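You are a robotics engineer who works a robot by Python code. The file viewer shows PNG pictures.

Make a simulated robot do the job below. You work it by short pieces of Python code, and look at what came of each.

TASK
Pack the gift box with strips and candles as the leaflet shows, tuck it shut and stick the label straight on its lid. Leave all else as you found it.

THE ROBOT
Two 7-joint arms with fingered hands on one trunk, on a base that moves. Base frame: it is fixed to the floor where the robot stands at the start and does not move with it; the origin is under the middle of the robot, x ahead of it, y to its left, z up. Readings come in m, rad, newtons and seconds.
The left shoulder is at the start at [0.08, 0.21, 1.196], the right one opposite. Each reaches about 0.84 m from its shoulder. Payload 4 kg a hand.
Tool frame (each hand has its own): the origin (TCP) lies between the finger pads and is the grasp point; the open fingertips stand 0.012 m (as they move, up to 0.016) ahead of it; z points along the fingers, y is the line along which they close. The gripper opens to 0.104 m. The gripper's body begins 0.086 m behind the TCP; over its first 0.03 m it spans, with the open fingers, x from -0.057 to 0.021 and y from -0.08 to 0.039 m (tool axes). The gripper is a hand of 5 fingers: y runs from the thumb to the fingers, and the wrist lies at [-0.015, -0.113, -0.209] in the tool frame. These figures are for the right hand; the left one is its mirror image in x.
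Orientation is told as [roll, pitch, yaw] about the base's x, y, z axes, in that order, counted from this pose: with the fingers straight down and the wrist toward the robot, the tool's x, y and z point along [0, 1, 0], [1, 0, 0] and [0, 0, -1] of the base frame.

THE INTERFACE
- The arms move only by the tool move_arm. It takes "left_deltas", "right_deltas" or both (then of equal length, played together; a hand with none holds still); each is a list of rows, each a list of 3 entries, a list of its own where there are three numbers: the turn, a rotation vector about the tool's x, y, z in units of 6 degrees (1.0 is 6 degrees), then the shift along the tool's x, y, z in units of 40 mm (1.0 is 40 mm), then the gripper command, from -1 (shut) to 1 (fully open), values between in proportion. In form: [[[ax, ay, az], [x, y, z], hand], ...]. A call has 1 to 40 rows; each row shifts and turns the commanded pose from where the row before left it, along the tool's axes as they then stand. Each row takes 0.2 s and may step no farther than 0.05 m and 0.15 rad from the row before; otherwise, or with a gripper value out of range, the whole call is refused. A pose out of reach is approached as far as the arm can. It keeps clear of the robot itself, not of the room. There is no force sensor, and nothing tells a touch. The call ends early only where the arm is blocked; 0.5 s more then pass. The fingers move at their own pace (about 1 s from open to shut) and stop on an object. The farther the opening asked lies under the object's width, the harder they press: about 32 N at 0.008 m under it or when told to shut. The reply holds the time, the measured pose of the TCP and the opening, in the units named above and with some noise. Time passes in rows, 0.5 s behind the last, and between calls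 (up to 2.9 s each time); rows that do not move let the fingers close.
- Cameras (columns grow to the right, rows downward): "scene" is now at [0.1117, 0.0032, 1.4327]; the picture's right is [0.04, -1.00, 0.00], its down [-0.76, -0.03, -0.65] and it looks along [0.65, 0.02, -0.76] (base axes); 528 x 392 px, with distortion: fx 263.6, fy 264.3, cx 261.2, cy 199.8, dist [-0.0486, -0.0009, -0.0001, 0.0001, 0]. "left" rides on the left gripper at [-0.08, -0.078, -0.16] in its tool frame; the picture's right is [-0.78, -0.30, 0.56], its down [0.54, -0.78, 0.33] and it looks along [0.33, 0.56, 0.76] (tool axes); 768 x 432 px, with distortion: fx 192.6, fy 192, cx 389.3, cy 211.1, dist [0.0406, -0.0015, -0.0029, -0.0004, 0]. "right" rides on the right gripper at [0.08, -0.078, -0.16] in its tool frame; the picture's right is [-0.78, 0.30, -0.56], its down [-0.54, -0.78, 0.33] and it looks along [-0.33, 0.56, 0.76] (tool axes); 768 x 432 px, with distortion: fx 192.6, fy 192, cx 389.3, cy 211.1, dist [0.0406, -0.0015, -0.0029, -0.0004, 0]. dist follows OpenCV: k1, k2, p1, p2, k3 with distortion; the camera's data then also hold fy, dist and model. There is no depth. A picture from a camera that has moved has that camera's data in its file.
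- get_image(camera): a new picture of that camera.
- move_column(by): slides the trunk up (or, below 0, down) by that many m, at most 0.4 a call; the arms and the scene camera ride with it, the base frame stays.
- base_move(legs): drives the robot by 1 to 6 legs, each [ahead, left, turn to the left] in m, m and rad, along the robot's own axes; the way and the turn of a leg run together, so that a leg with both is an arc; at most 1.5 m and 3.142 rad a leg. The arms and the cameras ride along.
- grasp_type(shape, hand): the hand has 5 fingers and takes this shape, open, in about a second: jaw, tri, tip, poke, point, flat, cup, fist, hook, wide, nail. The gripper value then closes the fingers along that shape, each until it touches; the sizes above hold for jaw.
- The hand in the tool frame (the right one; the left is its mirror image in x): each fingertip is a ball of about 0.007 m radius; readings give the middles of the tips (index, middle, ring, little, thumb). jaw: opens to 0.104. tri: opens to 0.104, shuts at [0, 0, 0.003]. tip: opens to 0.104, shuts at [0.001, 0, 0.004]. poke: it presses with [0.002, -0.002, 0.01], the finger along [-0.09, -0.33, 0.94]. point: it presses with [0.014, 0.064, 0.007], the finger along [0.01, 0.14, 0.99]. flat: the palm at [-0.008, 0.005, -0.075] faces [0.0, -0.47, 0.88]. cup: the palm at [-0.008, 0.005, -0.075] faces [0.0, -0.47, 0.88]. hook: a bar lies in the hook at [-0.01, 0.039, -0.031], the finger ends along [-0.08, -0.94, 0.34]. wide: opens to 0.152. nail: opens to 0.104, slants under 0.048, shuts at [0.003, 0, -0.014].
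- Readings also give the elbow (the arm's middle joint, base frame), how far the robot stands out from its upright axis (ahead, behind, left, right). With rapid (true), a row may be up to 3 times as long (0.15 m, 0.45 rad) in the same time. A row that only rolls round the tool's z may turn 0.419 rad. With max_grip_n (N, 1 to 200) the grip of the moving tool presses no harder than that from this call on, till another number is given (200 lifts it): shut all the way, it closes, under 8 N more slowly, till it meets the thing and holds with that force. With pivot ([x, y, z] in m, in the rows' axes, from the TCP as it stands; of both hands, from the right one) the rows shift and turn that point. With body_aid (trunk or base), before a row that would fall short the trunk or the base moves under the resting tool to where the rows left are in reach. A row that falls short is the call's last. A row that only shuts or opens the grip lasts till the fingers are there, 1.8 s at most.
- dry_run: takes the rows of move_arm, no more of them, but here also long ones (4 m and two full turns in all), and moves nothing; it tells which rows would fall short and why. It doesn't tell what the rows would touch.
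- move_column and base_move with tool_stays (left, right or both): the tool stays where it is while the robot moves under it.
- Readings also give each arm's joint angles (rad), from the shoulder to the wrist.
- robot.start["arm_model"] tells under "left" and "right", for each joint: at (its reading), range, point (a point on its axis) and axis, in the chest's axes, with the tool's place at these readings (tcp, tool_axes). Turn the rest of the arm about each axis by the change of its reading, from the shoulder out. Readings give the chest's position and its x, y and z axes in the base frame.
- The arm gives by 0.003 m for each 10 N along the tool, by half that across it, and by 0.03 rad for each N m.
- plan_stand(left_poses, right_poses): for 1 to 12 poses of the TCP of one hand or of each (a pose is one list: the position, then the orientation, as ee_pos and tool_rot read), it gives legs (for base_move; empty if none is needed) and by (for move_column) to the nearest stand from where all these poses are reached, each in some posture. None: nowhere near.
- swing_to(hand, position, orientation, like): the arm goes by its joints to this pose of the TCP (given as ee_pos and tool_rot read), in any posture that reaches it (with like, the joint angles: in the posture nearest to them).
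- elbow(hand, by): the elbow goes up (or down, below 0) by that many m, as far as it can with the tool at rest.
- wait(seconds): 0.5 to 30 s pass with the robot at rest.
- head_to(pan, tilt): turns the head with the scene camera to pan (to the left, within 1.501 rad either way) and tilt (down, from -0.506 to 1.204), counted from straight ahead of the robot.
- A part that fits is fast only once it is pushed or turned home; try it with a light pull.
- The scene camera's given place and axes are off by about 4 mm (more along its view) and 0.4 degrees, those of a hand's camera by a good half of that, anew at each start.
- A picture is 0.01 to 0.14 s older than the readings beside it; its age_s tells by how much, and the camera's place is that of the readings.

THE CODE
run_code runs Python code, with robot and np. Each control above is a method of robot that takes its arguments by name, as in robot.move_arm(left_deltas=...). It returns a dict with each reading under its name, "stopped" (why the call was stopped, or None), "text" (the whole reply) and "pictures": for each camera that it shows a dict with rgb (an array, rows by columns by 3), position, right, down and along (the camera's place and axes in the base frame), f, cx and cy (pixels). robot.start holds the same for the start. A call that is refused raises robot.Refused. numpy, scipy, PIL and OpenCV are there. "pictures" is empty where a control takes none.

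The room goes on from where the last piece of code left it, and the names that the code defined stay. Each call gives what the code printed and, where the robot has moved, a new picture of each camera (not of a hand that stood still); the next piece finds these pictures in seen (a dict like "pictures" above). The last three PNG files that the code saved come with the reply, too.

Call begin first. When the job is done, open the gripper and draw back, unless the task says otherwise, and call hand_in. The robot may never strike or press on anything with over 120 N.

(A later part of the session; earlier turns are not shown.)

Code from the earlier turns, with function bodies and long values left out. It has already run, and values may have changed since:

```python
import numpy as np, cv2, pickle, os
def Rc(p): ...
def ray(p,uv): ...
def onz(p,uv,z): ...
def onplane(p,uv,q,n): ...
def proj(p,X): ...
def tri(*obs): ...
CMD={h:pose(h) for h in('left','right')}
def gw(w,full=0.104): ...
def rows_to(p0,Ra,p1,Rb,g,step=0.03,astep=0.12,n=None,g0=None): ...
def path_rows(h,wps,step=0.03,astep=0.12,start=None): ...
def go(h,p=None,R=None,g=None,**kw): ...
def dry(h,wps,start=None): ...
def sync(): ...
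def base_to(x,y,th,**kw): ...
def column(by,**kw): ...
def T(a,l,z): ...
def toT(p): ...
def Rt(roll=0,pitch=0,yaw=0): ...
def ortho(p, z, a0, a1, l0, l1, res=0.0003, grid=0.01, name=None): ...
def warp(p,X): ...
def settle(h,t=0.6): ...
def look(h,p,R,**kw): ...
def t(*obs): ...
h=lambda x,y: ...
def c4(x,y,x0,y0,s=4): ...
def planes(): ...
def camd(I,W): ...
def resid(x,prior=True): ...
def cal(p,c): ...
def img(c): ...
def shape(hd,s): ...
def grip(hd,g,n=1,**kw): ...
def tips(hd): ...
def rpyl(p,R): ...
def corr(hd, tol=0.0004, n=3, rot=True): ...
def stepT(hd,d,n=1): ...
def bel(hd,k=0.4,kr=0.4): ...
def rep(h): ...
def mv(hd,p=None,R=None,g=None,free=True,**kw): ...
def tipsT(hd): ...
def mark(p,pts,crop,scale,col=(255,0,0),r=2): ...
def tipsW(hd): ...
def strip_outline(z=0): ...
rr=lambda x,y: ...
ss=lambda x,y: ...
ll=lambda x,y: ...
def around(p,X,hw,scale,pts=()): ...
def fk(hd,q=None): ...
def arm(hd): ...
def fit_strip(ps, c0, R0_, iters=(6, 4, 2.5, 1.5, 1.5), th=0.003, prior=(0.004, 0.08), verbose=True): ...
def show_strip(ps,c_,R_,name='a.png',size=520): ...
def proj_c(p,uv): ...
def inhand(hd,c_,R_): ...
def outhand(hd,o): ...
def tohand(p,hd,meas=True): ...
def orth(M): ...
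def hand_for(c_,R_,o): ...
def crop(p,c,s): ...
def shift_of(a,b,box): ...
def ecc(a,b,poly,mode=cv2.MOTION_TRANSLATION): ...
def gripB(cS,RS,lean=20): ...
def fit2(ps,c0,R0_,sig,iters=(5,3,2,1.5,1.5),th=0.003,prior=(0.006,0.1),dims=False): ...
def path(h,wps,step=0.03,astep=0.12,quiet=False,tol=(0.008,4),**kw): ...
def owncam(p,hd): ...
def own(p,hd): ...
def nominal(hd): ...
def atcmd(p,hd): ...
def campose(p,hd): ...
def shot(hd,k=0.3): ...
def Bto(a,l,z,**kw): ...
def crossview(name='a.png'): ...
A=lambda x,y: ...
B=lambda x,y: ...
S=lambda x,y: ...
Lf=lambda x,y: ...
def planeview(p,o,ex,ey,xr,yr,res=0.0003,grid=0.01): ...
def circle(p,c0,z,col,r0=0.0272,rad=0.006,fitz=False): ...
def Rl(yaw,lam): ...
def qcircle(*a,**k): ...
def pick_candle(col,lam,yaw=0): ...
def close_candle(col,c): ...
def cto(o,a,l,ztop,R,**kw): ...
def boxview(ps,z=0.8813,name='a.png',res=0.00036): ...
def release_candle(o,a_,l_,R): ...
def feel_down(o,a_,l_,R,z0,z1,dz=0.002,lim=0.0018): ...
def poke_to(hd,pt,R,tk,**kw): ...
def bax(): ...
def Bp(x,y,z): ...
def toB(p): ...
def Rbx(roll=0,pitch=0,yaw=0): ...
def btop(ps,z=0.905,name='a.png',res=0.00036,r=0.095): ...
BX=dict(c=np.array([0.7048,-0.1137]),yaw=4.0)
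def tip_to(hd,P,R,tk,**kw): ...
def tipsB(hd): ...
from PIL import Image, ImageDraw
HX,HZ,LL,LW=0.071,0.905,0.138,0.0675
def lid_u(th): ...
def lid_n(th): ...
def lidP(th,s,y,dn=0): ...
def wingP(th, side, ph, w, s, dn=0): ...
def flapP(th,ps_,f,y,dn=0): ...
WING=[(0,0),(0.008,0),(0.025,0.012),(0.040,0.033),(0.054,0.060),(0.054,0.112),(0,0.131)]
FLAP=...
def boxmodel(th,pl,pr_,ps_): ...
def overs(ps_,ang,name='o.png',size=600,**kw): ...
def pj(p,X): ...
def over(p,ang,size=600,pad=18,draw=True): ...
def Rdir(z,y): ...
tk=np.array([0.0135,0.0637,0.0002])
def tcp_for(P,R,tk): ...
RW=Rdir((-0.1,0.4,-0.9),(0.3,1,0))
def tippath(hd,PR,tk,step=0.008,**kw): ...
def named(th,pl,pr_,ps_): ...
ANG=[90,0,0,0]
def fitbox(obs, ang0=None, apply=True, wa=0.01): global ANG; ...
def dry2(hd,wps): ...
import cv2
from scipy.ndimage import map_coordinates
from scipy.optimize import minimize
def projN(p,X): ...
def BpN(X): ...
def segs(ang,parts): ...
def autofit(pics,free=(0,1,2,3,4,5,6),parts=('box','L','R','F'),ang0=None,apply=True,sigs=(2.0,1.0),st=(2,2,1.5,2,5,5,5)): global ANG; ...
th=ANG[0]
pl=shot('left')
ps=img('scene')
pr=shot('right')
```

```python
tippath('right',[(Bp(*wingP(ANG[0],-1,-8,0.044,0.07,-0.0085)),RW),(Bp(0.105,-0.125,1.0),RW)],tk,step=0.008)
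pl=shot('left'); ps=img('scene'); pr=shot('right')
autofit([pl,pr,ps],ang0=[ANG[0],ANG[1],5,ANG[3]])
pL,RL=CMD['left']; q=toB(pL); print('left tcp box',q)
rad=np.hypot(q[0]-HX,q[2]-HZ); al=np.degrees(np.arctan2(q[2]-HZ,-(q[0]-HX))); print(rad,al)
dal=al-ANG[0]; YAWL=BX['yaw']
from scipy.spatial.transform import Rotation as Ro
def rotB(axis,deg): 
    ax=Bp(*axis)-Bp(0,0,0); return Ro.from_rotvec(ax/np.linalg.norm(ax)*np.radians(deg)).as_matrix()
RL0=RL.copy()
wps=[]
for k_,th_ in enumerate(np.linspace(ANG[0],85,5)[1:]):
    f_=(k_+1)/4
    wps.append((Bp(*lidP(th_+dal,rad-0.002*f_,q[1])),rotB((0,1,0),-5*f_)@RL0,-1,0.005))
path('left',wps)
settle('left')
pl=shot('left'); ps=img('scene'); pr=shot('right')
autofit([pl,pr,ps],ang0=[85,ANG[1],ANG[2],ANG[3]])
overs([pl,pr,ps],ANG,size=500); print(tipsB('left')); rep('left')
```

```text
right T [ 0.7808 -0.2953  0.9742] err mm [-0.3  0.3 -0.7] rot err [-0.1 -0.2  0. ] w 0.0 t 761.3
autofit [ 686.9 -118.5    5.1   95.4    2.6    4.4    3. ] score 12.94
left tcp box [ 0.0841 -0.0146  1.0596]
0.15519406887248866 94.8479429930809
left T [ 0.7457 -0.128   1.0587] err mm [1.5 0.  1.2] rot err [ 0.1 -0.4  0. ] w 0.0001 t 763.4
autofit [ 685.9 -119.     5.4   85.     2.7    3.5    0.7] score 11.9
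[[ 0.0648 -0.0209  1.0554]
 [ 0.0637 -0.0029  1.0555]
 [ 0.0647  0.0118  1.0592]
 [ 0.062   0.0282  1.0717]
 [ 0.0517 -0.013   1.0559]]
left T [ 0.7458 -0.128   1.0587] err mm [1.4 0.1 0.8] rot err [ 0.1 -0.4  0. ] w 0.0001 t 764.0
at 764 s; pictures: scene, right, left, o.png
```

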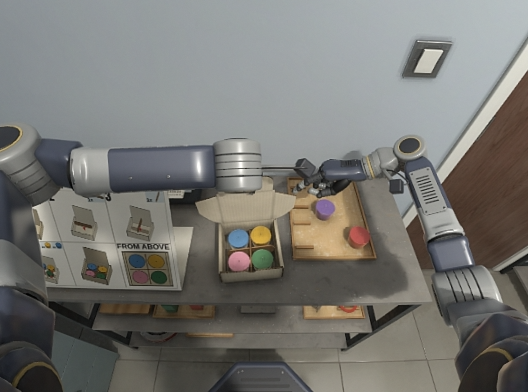

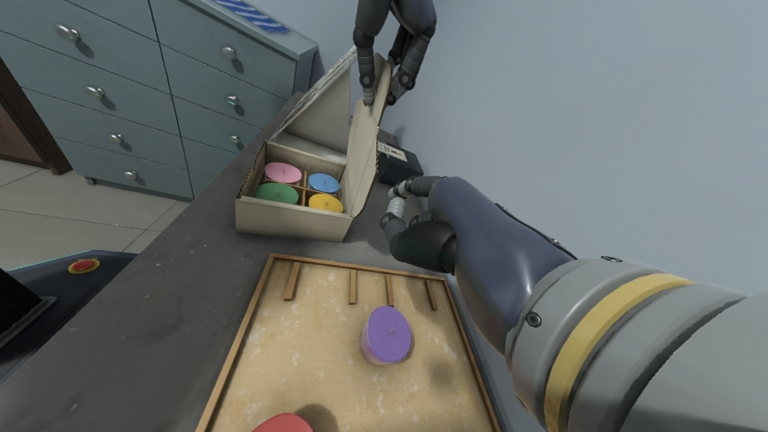

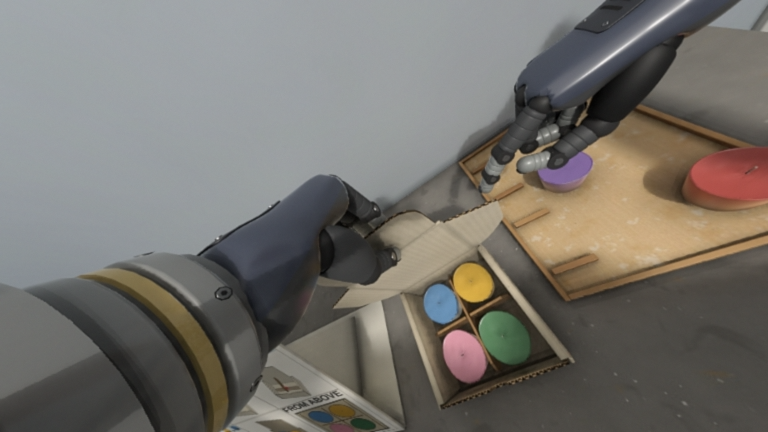

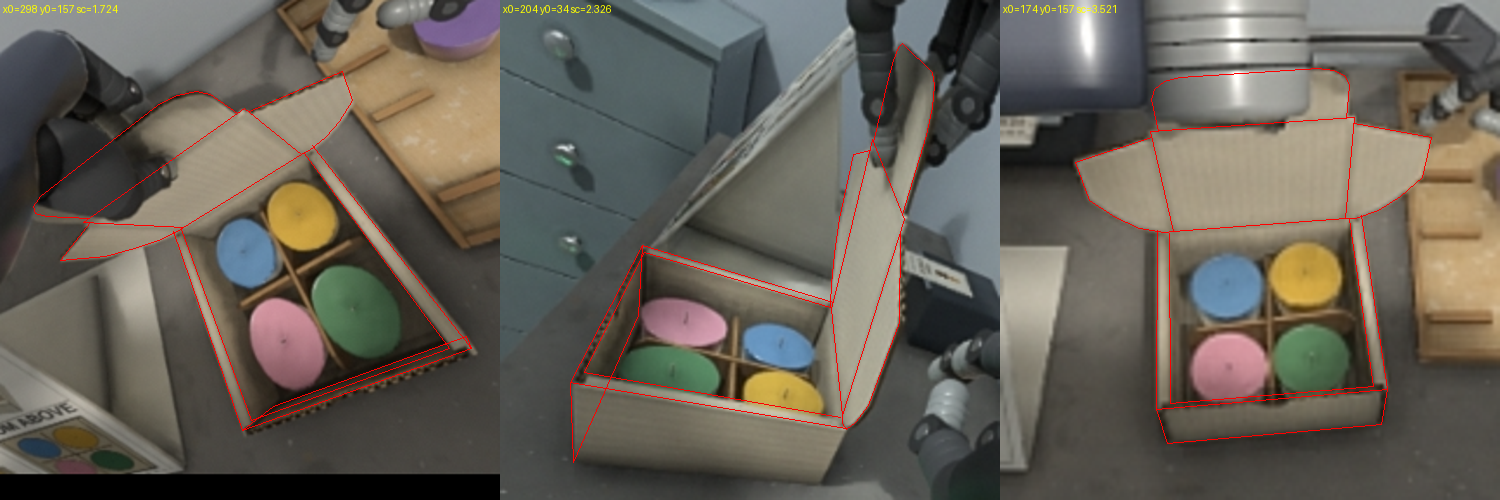

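```python
pL,RL=CMD['left']
path('left',[(pL-0.0015*(Bp(*lid_u(85))-Bp(0,0,0)),RL,-1,0.002)])
RW=Rdir((-0.1,0.4,-0.9),(0.3,1,0))
th=ANG[0]
tippath('right',[(Bp(*wingP(th,-1,-16,0.043,0.098,-0.0085)),RW)],tk,step=0.01,quiet=True)
tippath('right',[(Bp(*wingP(th,-1,ph,0.043,0.098,-0.0085)),RW) for ph in (0,10,20,30,40,50)],tk,step=0.004)
pl=shot('left'); ps=img('scene'); pr=shot('right')
autofit([pl,pr,ps],ang0=[ANG[0],ANG[1],42,ANG[3]])
overs([pl,pr,ps],ANG,size=500); print(tipsB('left')); print(tipsB('right')[0]); rep('left')
```

```text
left T [ 0.7458 -0.128   1.0586] err mm [1.3 0.2 2.2] rot err [ 0.1 -0.4  0. ] w 0.0001 t 764.4
right T [ 0.7269 -0.277   0.9763] err mm [ 0.3 -0.1  1.1] rot err [ 0.4  0.  -0.5] w 0.096 t 768.6
autofit [ 686.9 -119.2    5.4   83.5    1.1   50.7    0.1] score 11.84
[[ 0.061  -0.0207  1.0554]
 [ 0.0623 -0.0039  1.0547]
 [ 0.0614  0.0115  1.0593]
 [ 0.0596  0.0285  1.0716]
 [ 0.0482 -0.0138  1.0549]]
[ 0.0331 -0.1053  0.9997]
left T [ 0.7441 -0.1282  1.0586] err mm [-0.   0.2  1.1] rot err [ 0.  -0.1 -0.1] w 0.0001 t 768.6
at 769 s; pictures: scene, right, o.png
```

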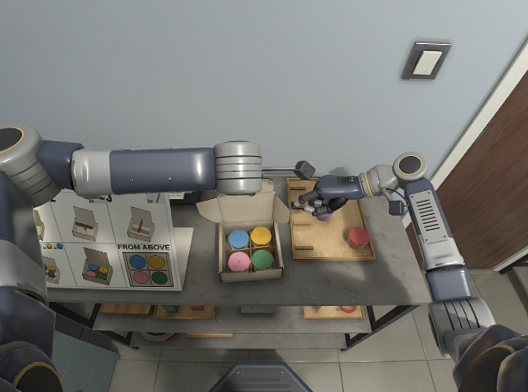

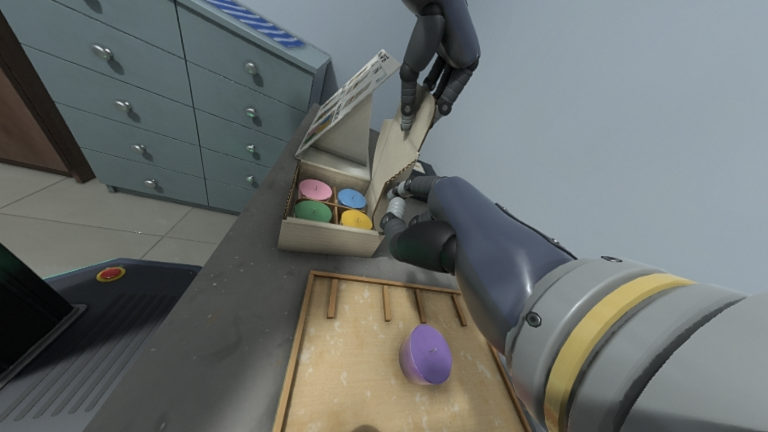

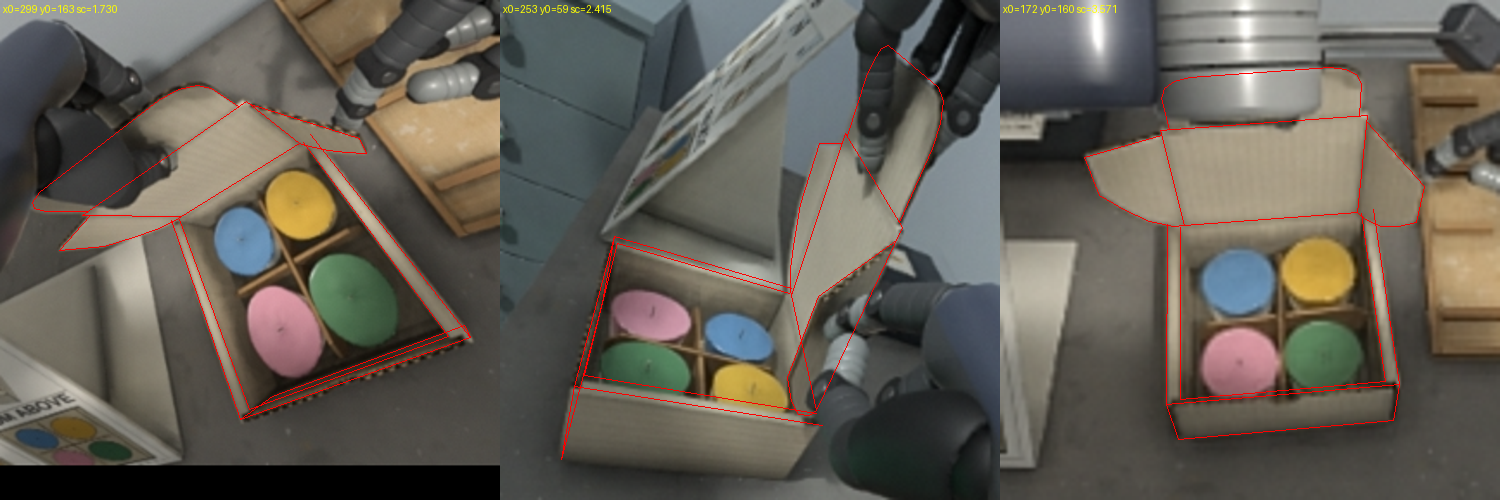

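```python
th=84
def RWp(ph):
    f=np.clip((ph-50)/70,0,1); return Rdir((-0.1+0.15*f,0.4+0.05*f,-0.9),(0.3+0.3*f,1,0))
tippath('right',[(Bp(*wingP(th,-1,ph,0.043,0.098,-0.0085)),RWp(ph)) for ph in (60,70,80,90,100)],tk,step=0.004)
pl=shot('left'); ps=img('scene'); pr=shot('right')
autofit([pl,pr,ps],ang0=[ANG[0],ANG[1],100,ANG[3]])
overs([pl,pr,ps],ANG,size=500,name='o1.png'); rep('left')
tippath('right',[(Bp(*wingP(th,-1,ph,0.043,0.098,-0.0085)),RWp(ph)) for ph in (90,80,70,60,50,40,25,10)],tk,step=0.006)
pl=shot('left'); ps=img('scene'); pr=shot('right')
best=None
for a0 in (15,35,55,75):
    autofit([pl,pr,ps],free=(5,),parts=('R',),ang0=[ANG[0],ANG[1],a0,ANG[3]],apply=False)
overs([pl,pr,ps],[ANG[0],ANG[1],60,ANG[3]],size=500,name='o2.png')
```

```text
right T [ 0.6957 -0.243   0.9713] err mm [-0.3  0.1  0.4] rot err [ 0.  -0.2  0.2] w 0.0 t 772.1
autofit [ 686.9 -118.9    5.3   83.9    0.7  101.8    0.3] score 11.62
left T [ 0.7446 -0.1281  1.0587] err mm [0.6 0.4 0.3] rot err [-0.1 -0.1 -0.1] w 0.0001 t 772.1
right T [ 0.7537 -0.2834  0.9789] err mm [-0.8  0.7  1.4] rot err [0.2 0.2 0.4] w 0.0961 t 775.9
autofit [ 686.9 -118.9    5.3   83.9    0.7   18.2    0.3] score 7.87
autofit [ 686.9 -118.9    5.3   83.9    0.7   35.5    0.3] score 6.73
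autofit [ 686.9 -118.9    5.3   83.9    0.7   64.5    0.3] score 10.45
autofit [ 686.9 -118.9    5.3   83.9    0.7   82.9    0.3] score 10.0
at 776 s; pictures: scene, right, o1.png, o2.png
```

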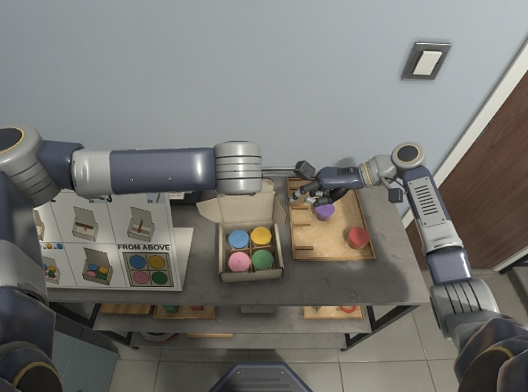

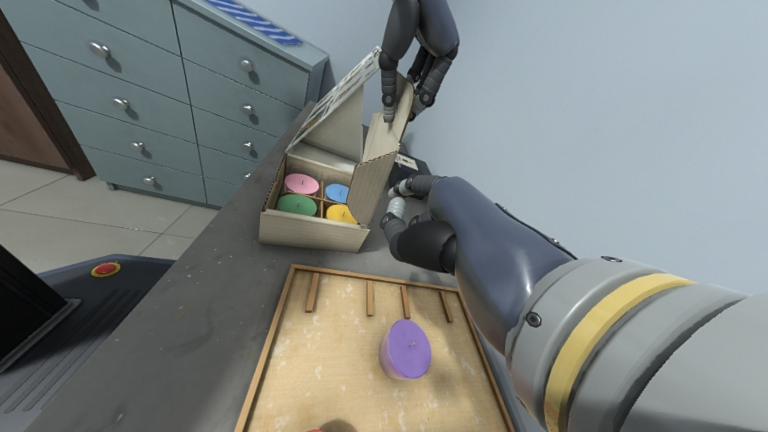

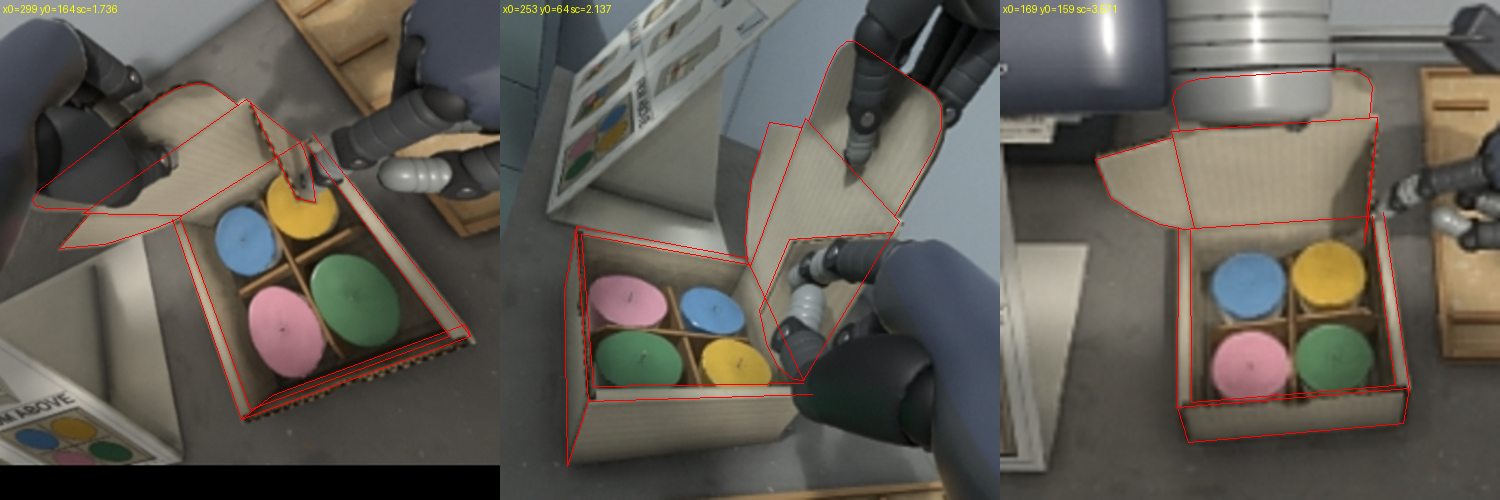

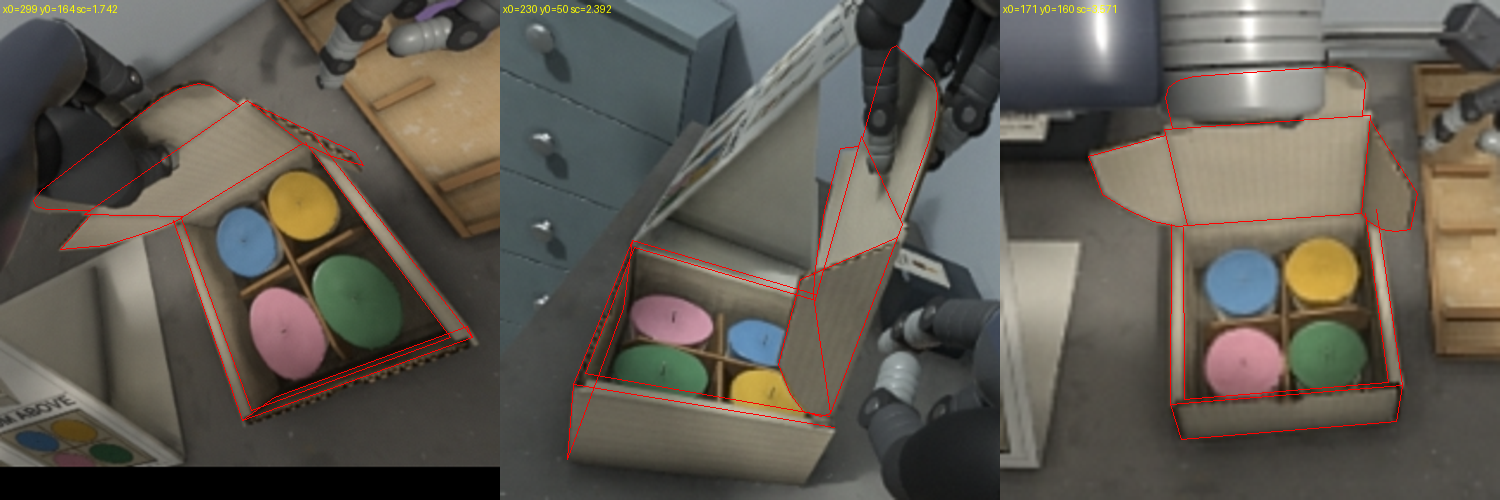

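```python
pl=shot('left'); ps=img('scene'); pr=shot('right')
autofit([pl,pr,ps],free=(5,),parts=('R',),ang0=[ANG[0],ANG[1],62,ANG[3]],sigs=(1.0,))
tippath('right',[(Bp(*wingP(th,-1,ph,0.043,0.098,-0.0085)),RWp(ph)) for ph in (30,50)],tk,step=0.01,quiet=True)
tippath('right',[(Bp(*wingP(th,-1,ph,0.043,0.098,-0.0085)),RWp(ph)) for ph in (60,75,90,100,110,118,126)],tk,step=0.005)
pl=shot('left'); ps=img('scene'); pr=shot('right')
autofit([pl,pr,ps],ang0=[ANG[0],ANG[1],127,ANG[3]])
overs([pl,pr,ps],ANG,size=500,name='o1.png'); rep('left')
tippath('right',[(Bp(*wingP(th,-1,ph,0.043,0.098,-0.0085)),RWp(ph)) for ph in (115,100,85,70,50,30)],tk,step=0.006)
pl=shot('left'); ps=img('scene'); pr=shot('right')
autofit([pl,pr,ps],ang0=[ANG[0],ANG[1],85,ANG[3]])
overs([pl,pr,ps],ANG,size=500,name='o2.png')
```

```text
autofit [ 686.9 -118.9    5.3   83.9    0.7   64.5    0.3] score 10.66
right T [ 0.6938 -0.2222  0.9695] err mm [-0.6 -0.5 -0.7] rot err [-0.1  0.   0.4] w 0.0961 t 780.7
autofit [ 686.6 -118.8    5.5   84.5   -0.4  123.1    1. ] score 11.2
left T [ 0.7445 -0.1283  1.0596] err mm [ 0.3  0.3 -0. ] rot err [-0.2  0.  -0.1] w 0.0001 t 780.7
right T [ 0.739  -0.2827  0.9771] err mm [-0.9  0.1  1.2] rot err [-0.2  0.3  0. ] w 0.0 t 784.7
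autofit [ 686.5 -118.8    5.6   84.9    0.1   86.6    2.2] score 11.63
at 785 s; pictures: scene, right, o1.png, o2.png
```

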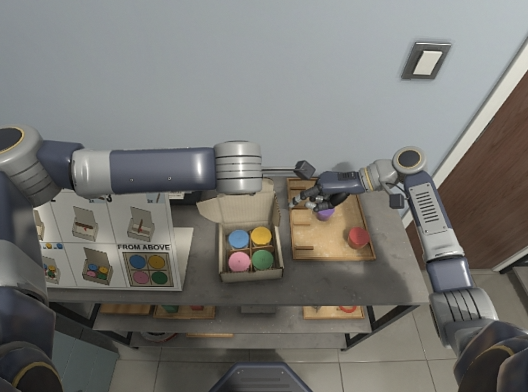

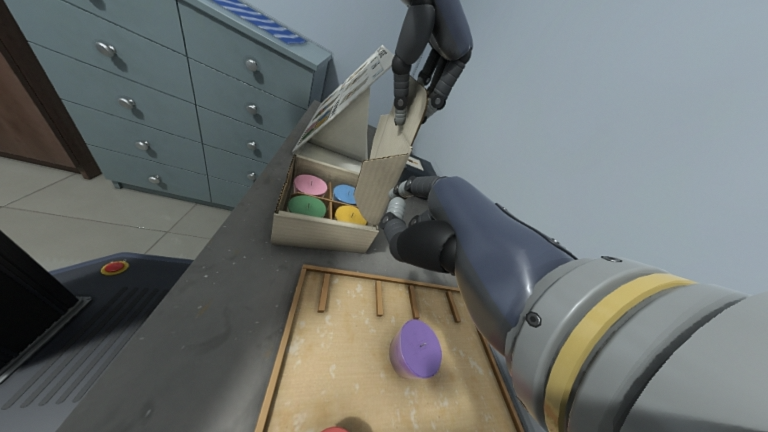

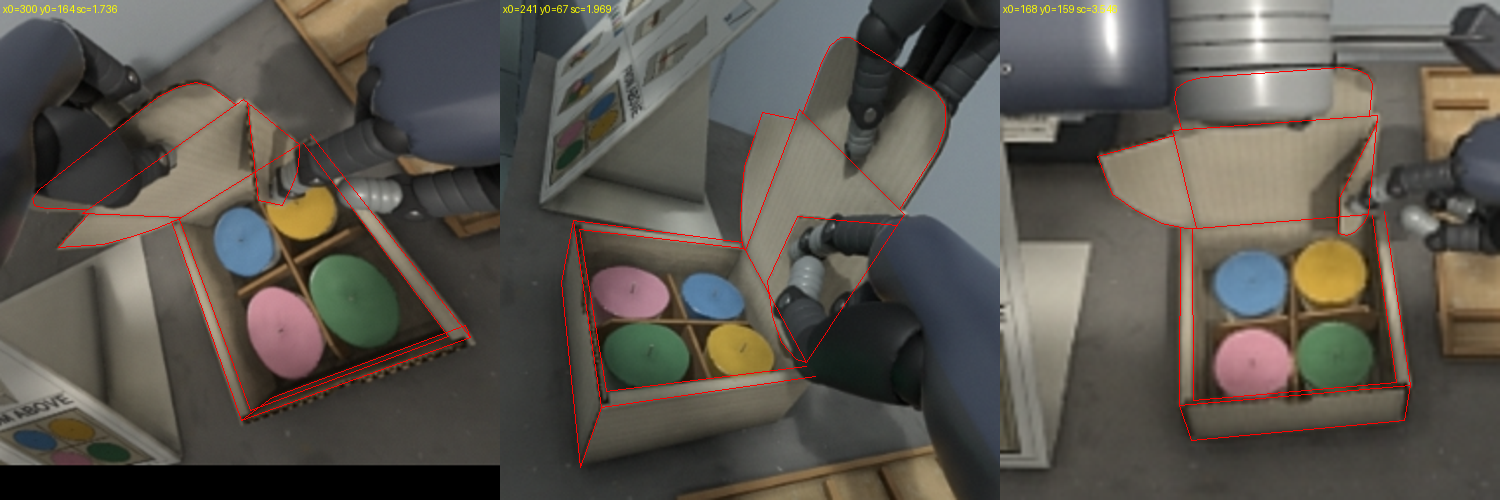

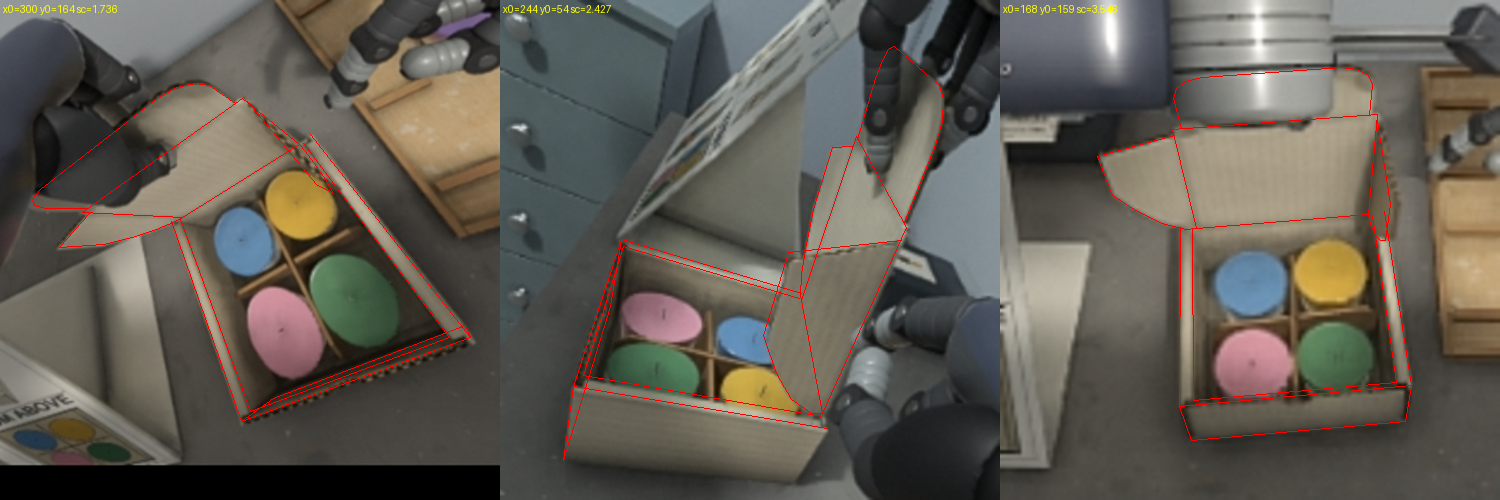

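```python
tippath('right',[(Bp(*wingP(th,-1,ph,0.043,0.098,-0.0085)),RWp(ph)) for ph in (50,72)],tk,step=0.01,quiet=True)
tippath('right',[(Bp(*wingP(th,-1,ph,0.043,0.098,-0.0085)),RWp(ph)) for ph in (85,100,110,118,126,132)],tk,step=0.005)
tippath('right',[(Bp(*wingP(th,-1,ph,0.043,0.098,-0.0085)),RWp(ph)) for ph in (120,105,90,75,55)]+[(Bp(0.02,-0.15,1.0),RWp(55))],tk,step=0.006)
settle('right')
pl=shot('left'); ps=img('scene'); pr=shot('right')
autofit([pl,pr,ps],ang0=[ANG[0],ANG[1],91,ANG[3]])
def zoom(p,Xb,hw,size=600,ang=None,draw=True):
    u=pj(p,Bp(*Xb)); x0,y0=int(u[0]-hw),int(u[1]-hw); sc=size/(2*hw)
    im=Image.fromarray(p['rgb']).crop((x0,y0,x0+2*hw,y0+2*hw)).resize((size,size),Image.BICUBIC); dr=ImageDraw.Draw(im)
    if draw:
        for l_ in boxmodel(*(ANG if ang is None else ang)):
            dr.line([((q[0]+0.5-x0)*sc,(q[1]+0.5-y0)*sc) for q in projN(p,BpN(np.array(l_)))],fill=(255,0,0))
    dr.text((3,3),f'x0={x0} y0={y0} sc={sc:.3f}',fill=(255,255,0)); return im
def hcat(ims,name='z.png'):
    o=Image.new('RGB',(sum(i.width for i in ims),max(i.height for i in ims))); x=0
    for i in ims: o.paste(i,(x,0)); x+=i.width
    o.save(name)
X_=wingP(ANG[0],-1,90,0.03,0.08)
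hcat([zoom(pl,X_,50,500),zoom(pl,X_,50,500,draw=False),zoom(ps,X_,30,500)])
```

```text
right T [ 0.696  -0.2172  0.9702] err mm [-0.3  0.2 -0.3] rot err [ 0.  -0.   0.3] w 0.0961 t 788.9
right T [ 0.7156 -0.3269  0.9758] err mm [-0.6 -0.9  1. ] rot err [ 0.2 -0.1  0.1] w 0.0001 t 794.4
autofit [ 686.9 -119.     5.4   84.3    0.1   90.4    0.7] score 11.91
at 795 s; pictures: scene, right, z.png
```

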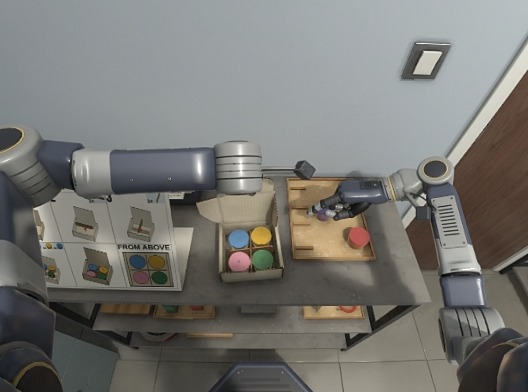

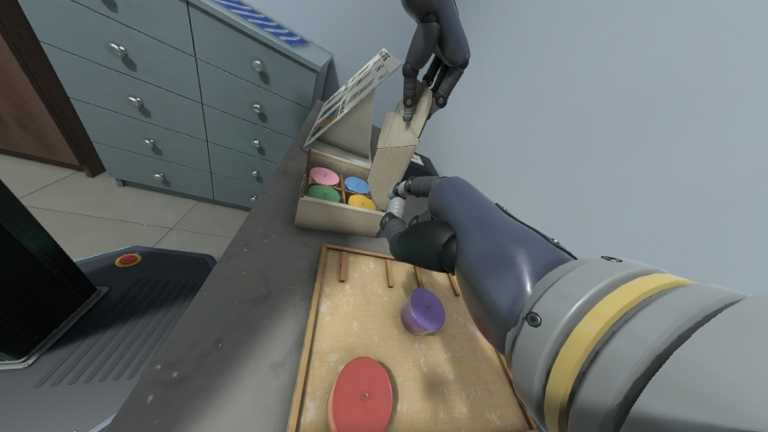

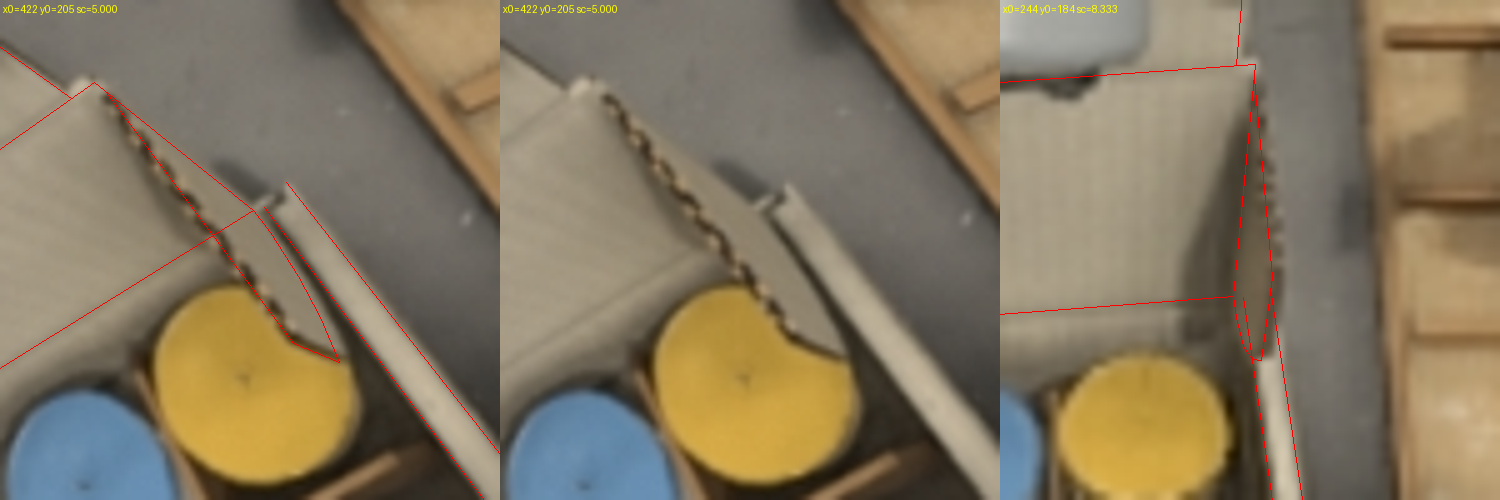

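```python
tippath('right',[(Bp(0.095,-0.105,0.985),RWp(50))],tk,step=0.015)
settle('right')
pr=shot('right')
th=ANG[0]
o_=Bp(*lidP(th,0,-LW-0.0015)); ex=Bp(*(-lid_n(th)))-Bp(0,0,0); ey=Bp(*lid_u(th))-Bp(0,0,0)
im=planeview(pr,o_,ex,ey,(-0.075,0.02),(-0.02,0.145),res=0.0002)
print(type(im))
(im if hasattr(im,'save') else Image.fromarray(im)).save('w.png')
hcat([zoom(pr,(0.055,-0.07,0.92),35,600),zoom(pr,(0.055,-0.07,0.92),35,600,draw=False)])
```

```text
right T [ 0.788  -0.2737  0.9595] err mm [ 0.5  0.8 -0.4] rot err [ 0.1  0.  -0.3] w 0.0001 t 796.6
<class 'numpy.ndarray'>
at 797 s; pictures: scene, right, w.png, z.png
```

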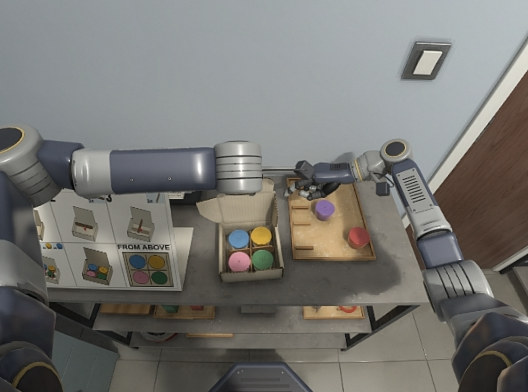

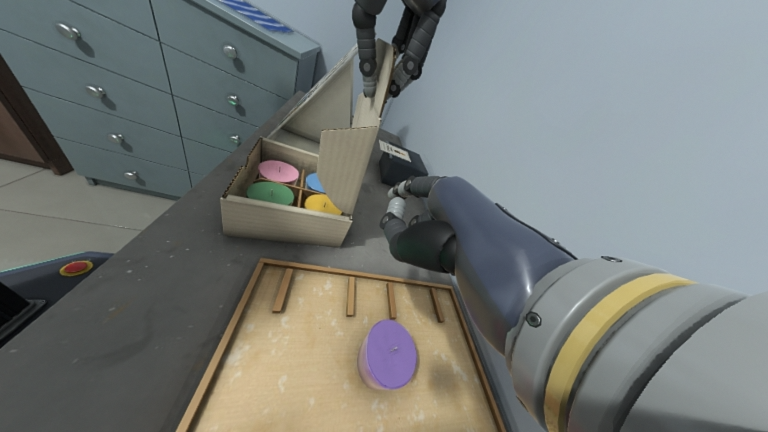

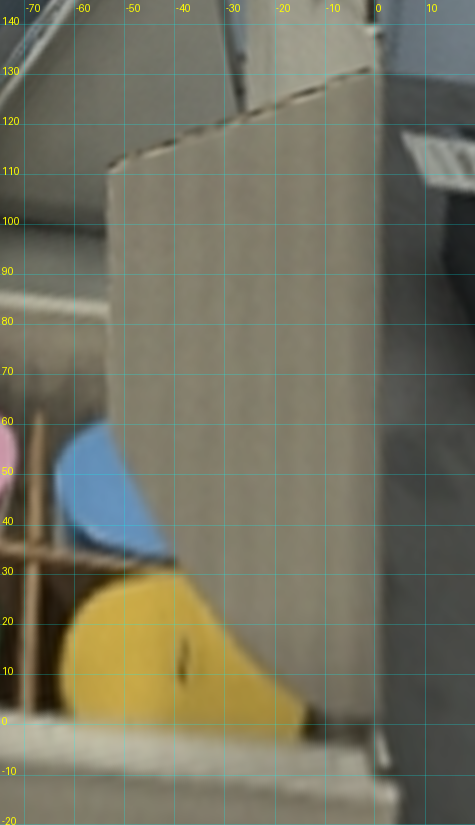

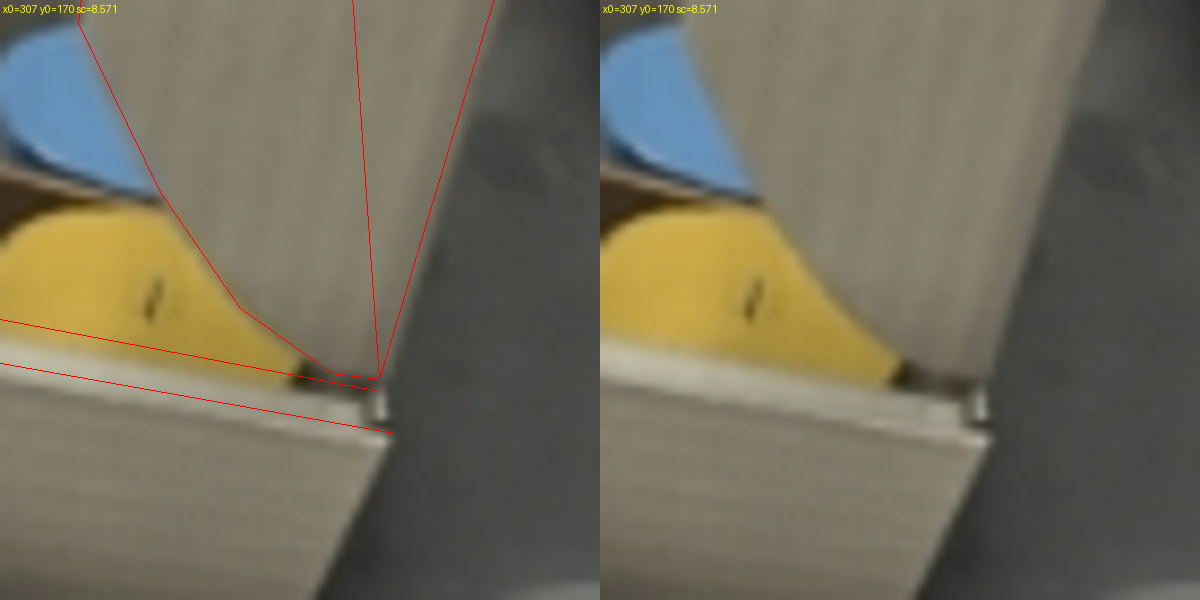

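```python
pL,RL=CMD['left']; uL=Bp(*lid_u(85))-Bp(0,0,0)
path('left',[(pL+0.003*uL,RL,-1,0.002)],quiet=True)
grip('left',gw(0.05),2)
pL,RL=CMD['left']
path('left',[(pL+0.05*uL+np.array([0,0,0.0]),RL,gw(0.05),0.012),(pL+0.05*uL+np.array([0,0,0.035]),RL,gw(0.05),0.02)],quiet=True)
path('left',[(T(0.62,0.02,1.19),Rbx(),gw(0.05),0.03)])
shape('left','point')
tippath('right',[(Bp(0.06,-0.17,1.04),RWp(50))],tk,step=0.025,quiet=True)
shape('right','jaw')
grip('right',gw(0.05))
pl=shot('left'); ps=img('scene'); pr=shot('right')
autofit([pl,pr,ps],ang0=[89,ANG[1],ANG[2],0])
overs([pl,pr,ps],ANG,size=500)
RH=Rdir((0,np.sin(np.radians(28)),-np.cos(np.radians(28))),(1,0,0))
dry2('right',[(Bp(0.06,-0.16,1.13),RH,0),(Bp(0.071,-0.045,1.14),RH,0),(Bp(0.071,-0.005,1.065),RH,0)])
print(tips('left'))
```

```text
left T [0.6199 0.0213 1.188 ] err mm [-0.1  1.3 -2. ] rot err [-0.3 -0.1  0. ] w 0.0485 t 803.8
autofit [ 686.7 -120.     5.2   89.2   -0.6   90.3    0.1] score 12.45
every row is in reach
[[-0.0144  0.0626 -0.0005]
 [ 0.0095 -0.0068 -0.0579]
 [ 0.0245 -0.0097 -0.0626]
 [ 0.0369 -0.0097 -0.0672]
 [-0.018   0.0301 -0.0279]]
at 810 s; pictures: scene, right, left, o.png
```

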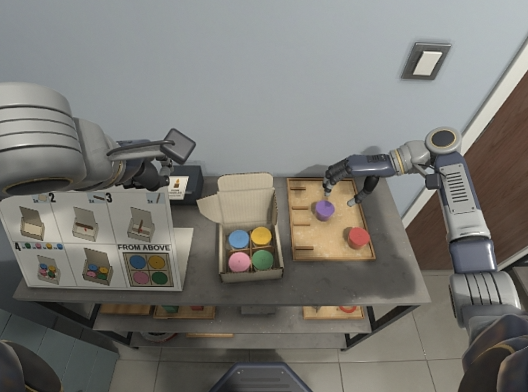

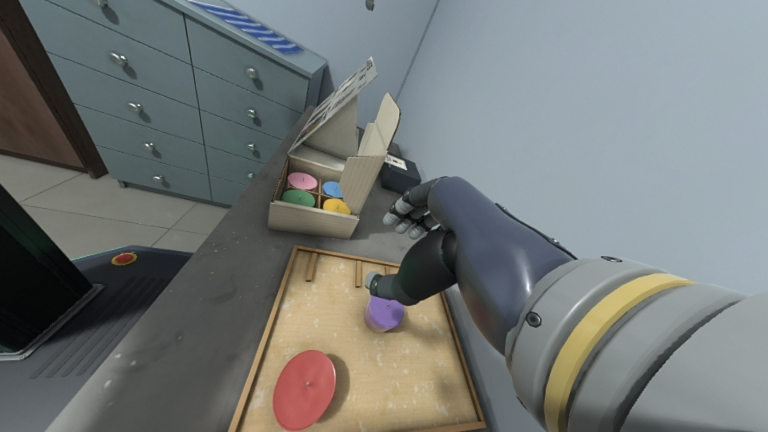

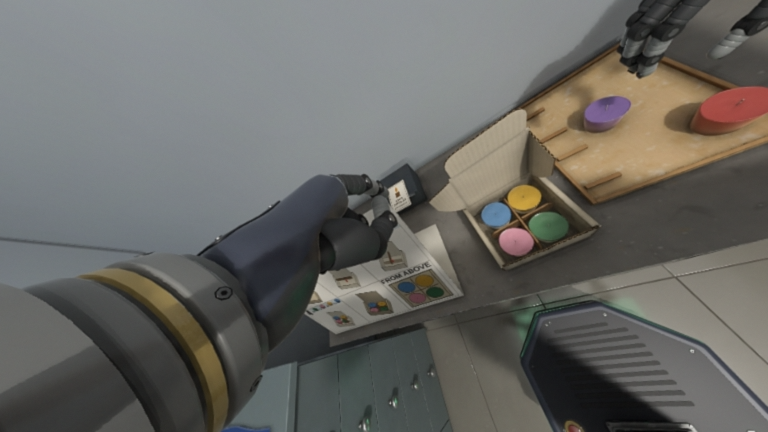

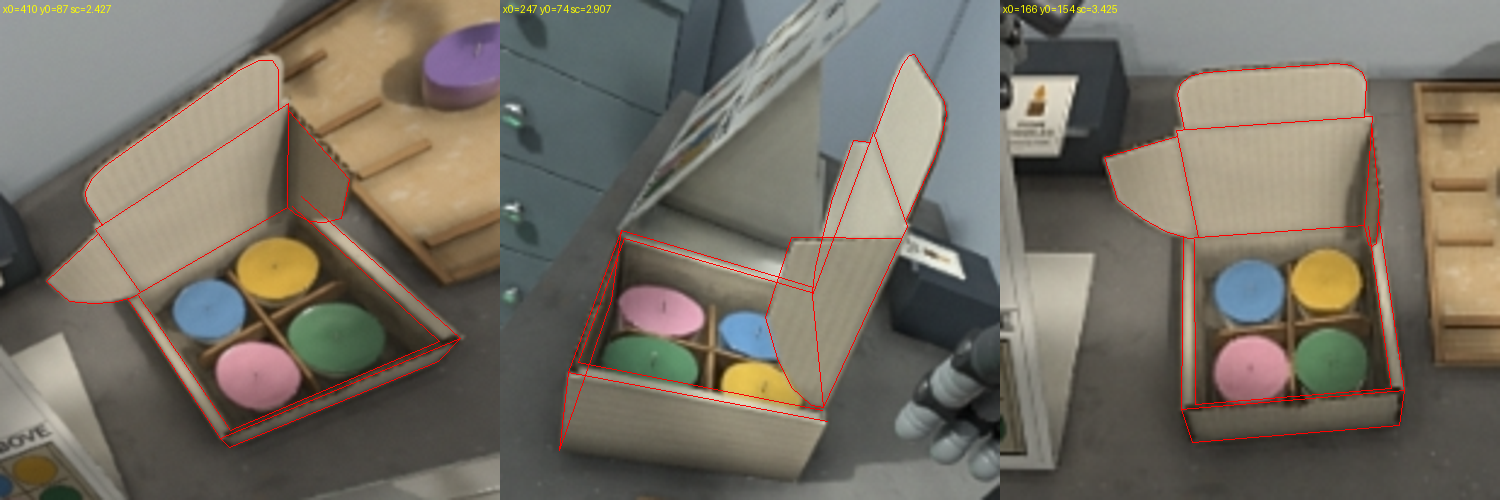

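```python
g5=gw(0.05)
path('right',[(Bp(0.055,-0.20,1.12),RH,g5,0.025),(Bp(0.069,-0.047,1.142),RH,g5,0.025)])
settle('right')
print(tipsB('right'))
path('right',[(Bp(0.0705,-0.005,1.065),RH,g5,0.015)])
grip('right',gw(0.02),1)
grip('right',-1,2,max_grip_n=16)
settle('right')
pl=shot('left'); ps=img('scene'); pr=shot('right')
autofit([pl,pr,ps])
overs([pl,pr,ps],ANG,size=500)
print(tipsB('right')); arm('right')
```

```text
right T [ 0.7598 -0.1587  1.1417] err mm [ 0.   1.8 -0.3] rot err [-0.2  0.1 -0.1] w 0.0499 t 813.8
[[ 0.0998 -0.0381  1.14  ]
 [ 0.0995 -0.0535  1.1324]
 [ 0.1007 -0.0691  1.1286]
 [ 0.1019 -0.0883  1.1316]
 [ 0.0345 -0.0446  1.1386]]
right T [ 0.7577 -0.1193  1.0652] err mm [ 0.3 -0.8  0.2] rot err [-0.2  0.1  0.1] w 0.0499 t 816.7
autofit [ 684.4 -117.2    2.8   90.2    0.1   90.1   -2.8] score 12.3
[[ 0.0776  0.0027  1.0631]
 [ 0.0797 -0.0131  1.0552]
 [ 0.0782 -0.0299  1.0506]
 [ 0.0778 -0.0488  1.0547]
 [ 0.0658 -0.0044  1.0617]]
right q [0.384, 0.85, -1.03, 1.765, 0.614, -1.344, 1.002] elbow [ 0.521 -0.457  1.081] j6 [ 0.652 -0.241  1.244] j7 [ 0.691 -0.211  1.195]
at 820 s; pictures: scene, right, o.png
```

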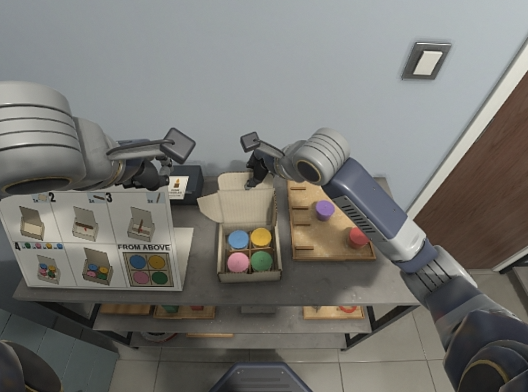

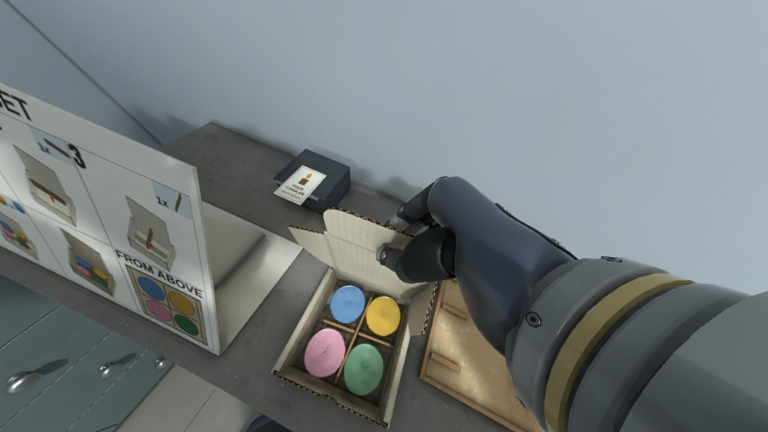

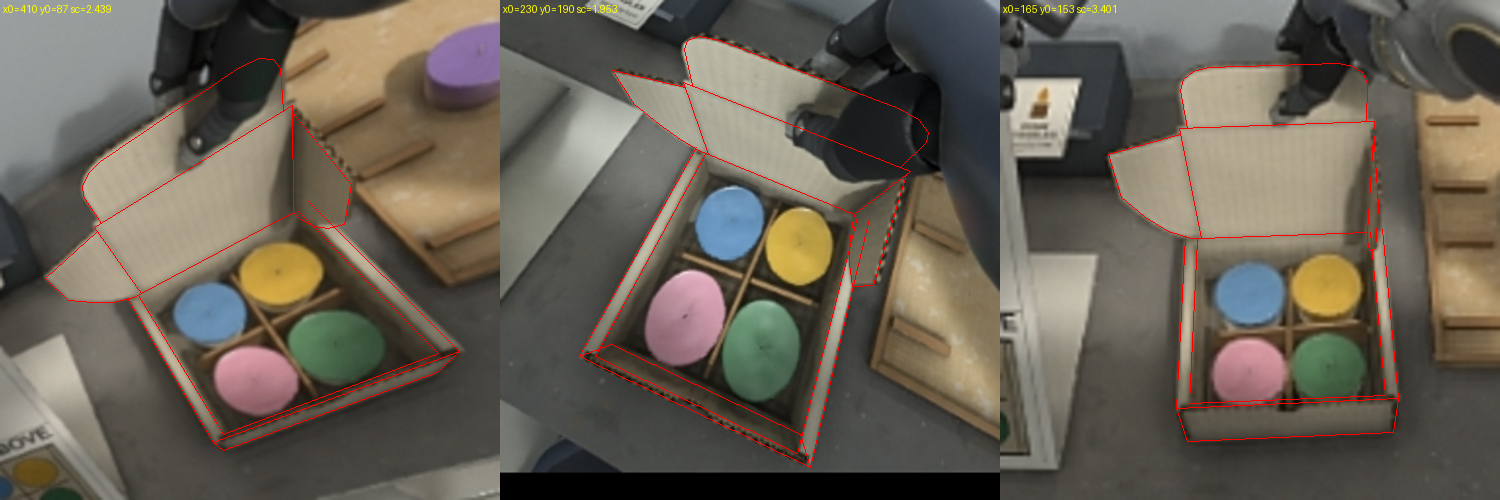

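```python
pR,RR0=CMD['right']; q=toB(pR); rad=np.hypot(q[0]-HX,q[2]-HZ); al=np.degrees(np.arctan2(q[2]-HZ,-(q[0]-HX))); dal=al-ANG[0]; print(q,rad,al)
path('right',[(Bp(*lidP(ANG[0]+dal-4*f_,rad-0.0035*f_,q[1])),rotB((0,1,0),-4*f_)@RR0,-1,0.003) for f_ in (0.5,1)])
tkL=np.array([-0.0140,0.0630,-0.0002])
def RLw(ph):
    lam=np.radians(20*np.clip(1-ph/75,0,1)); return Rdir((0,np.sin(lam),-np.cos(lam)),(1,0,0))
dry2('left',[(tcp_for(P,RLw(ph),tkL),RLw(ph),0) for P,ph in [(Bp(0.03,0.10,1.15),0),(Bp(0.078,0.108,1.06),0),(Bp(0.078,0.11,1.0),0),(Bp(0.018,0.076,1.0),90),(Bp(0.022,0.046,1.0),130),(Bp(-0.025,0.076,0.95),90)]])
tippath('left',[(Bp(0.03,0.10,1.15),RLw(0)),(Bp(0.078,0.108,1.06),RLw(0))],tkL,step=0.02)
settle('left')
pl=shot('left'); ps=img('scene'); pr=shot('right')
autofit([pl,pr,ps],ang0=[86,ANG[1],ANG[2],ANG[3]])
overs([pl,pr,ps],ANG,size=500)
print(tipsB('left')); arm('left'); rep('right')
```

```text
[ 0.0727 -0.0049  1.0648] 0.15976917165262175 90.62349225338363
right T [ 0.7468 -0.1189  1.0643] err mm [0.4 0.2 3.3] rot err [ 0.  -0.   0.2] w 0.0 t 821.5
every row is in reach
left T [0.6925 0.004  1.0615] err mm [-1.  -0.6 -3.1] rot err [-0.1  0.1  0. ] w 0.0 t 823.7
autofit [ 686.4 -117.3    2.6   85.6    2.2   89.3   -1.1] score 10.91
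[[0.0735 0.1086 1.0578]
 [0.0044 0.1104 1.1197]
 [0.0014 0.1229 1.1292]
 [0.0014 0.133  1.1377]
 [0.0414 0.0949 1.0821]]
left q [0.56, 1.689, -1.731, 2.032, 0.937, -1.651, 1.429] elbow [0.565 0.236 1.323] j6 [ 0.578 -0.058  1.264] j7 [ 0.62  -0.038  1.211]
right T [ 0.7465 -0.1192  1.0643] err mm [ 0.3 -0.2  2.9] rot err [ 0.  0. -0.] w 0.0 t 824.3
at 824 s; pictures: scene, right, left, o.png
```

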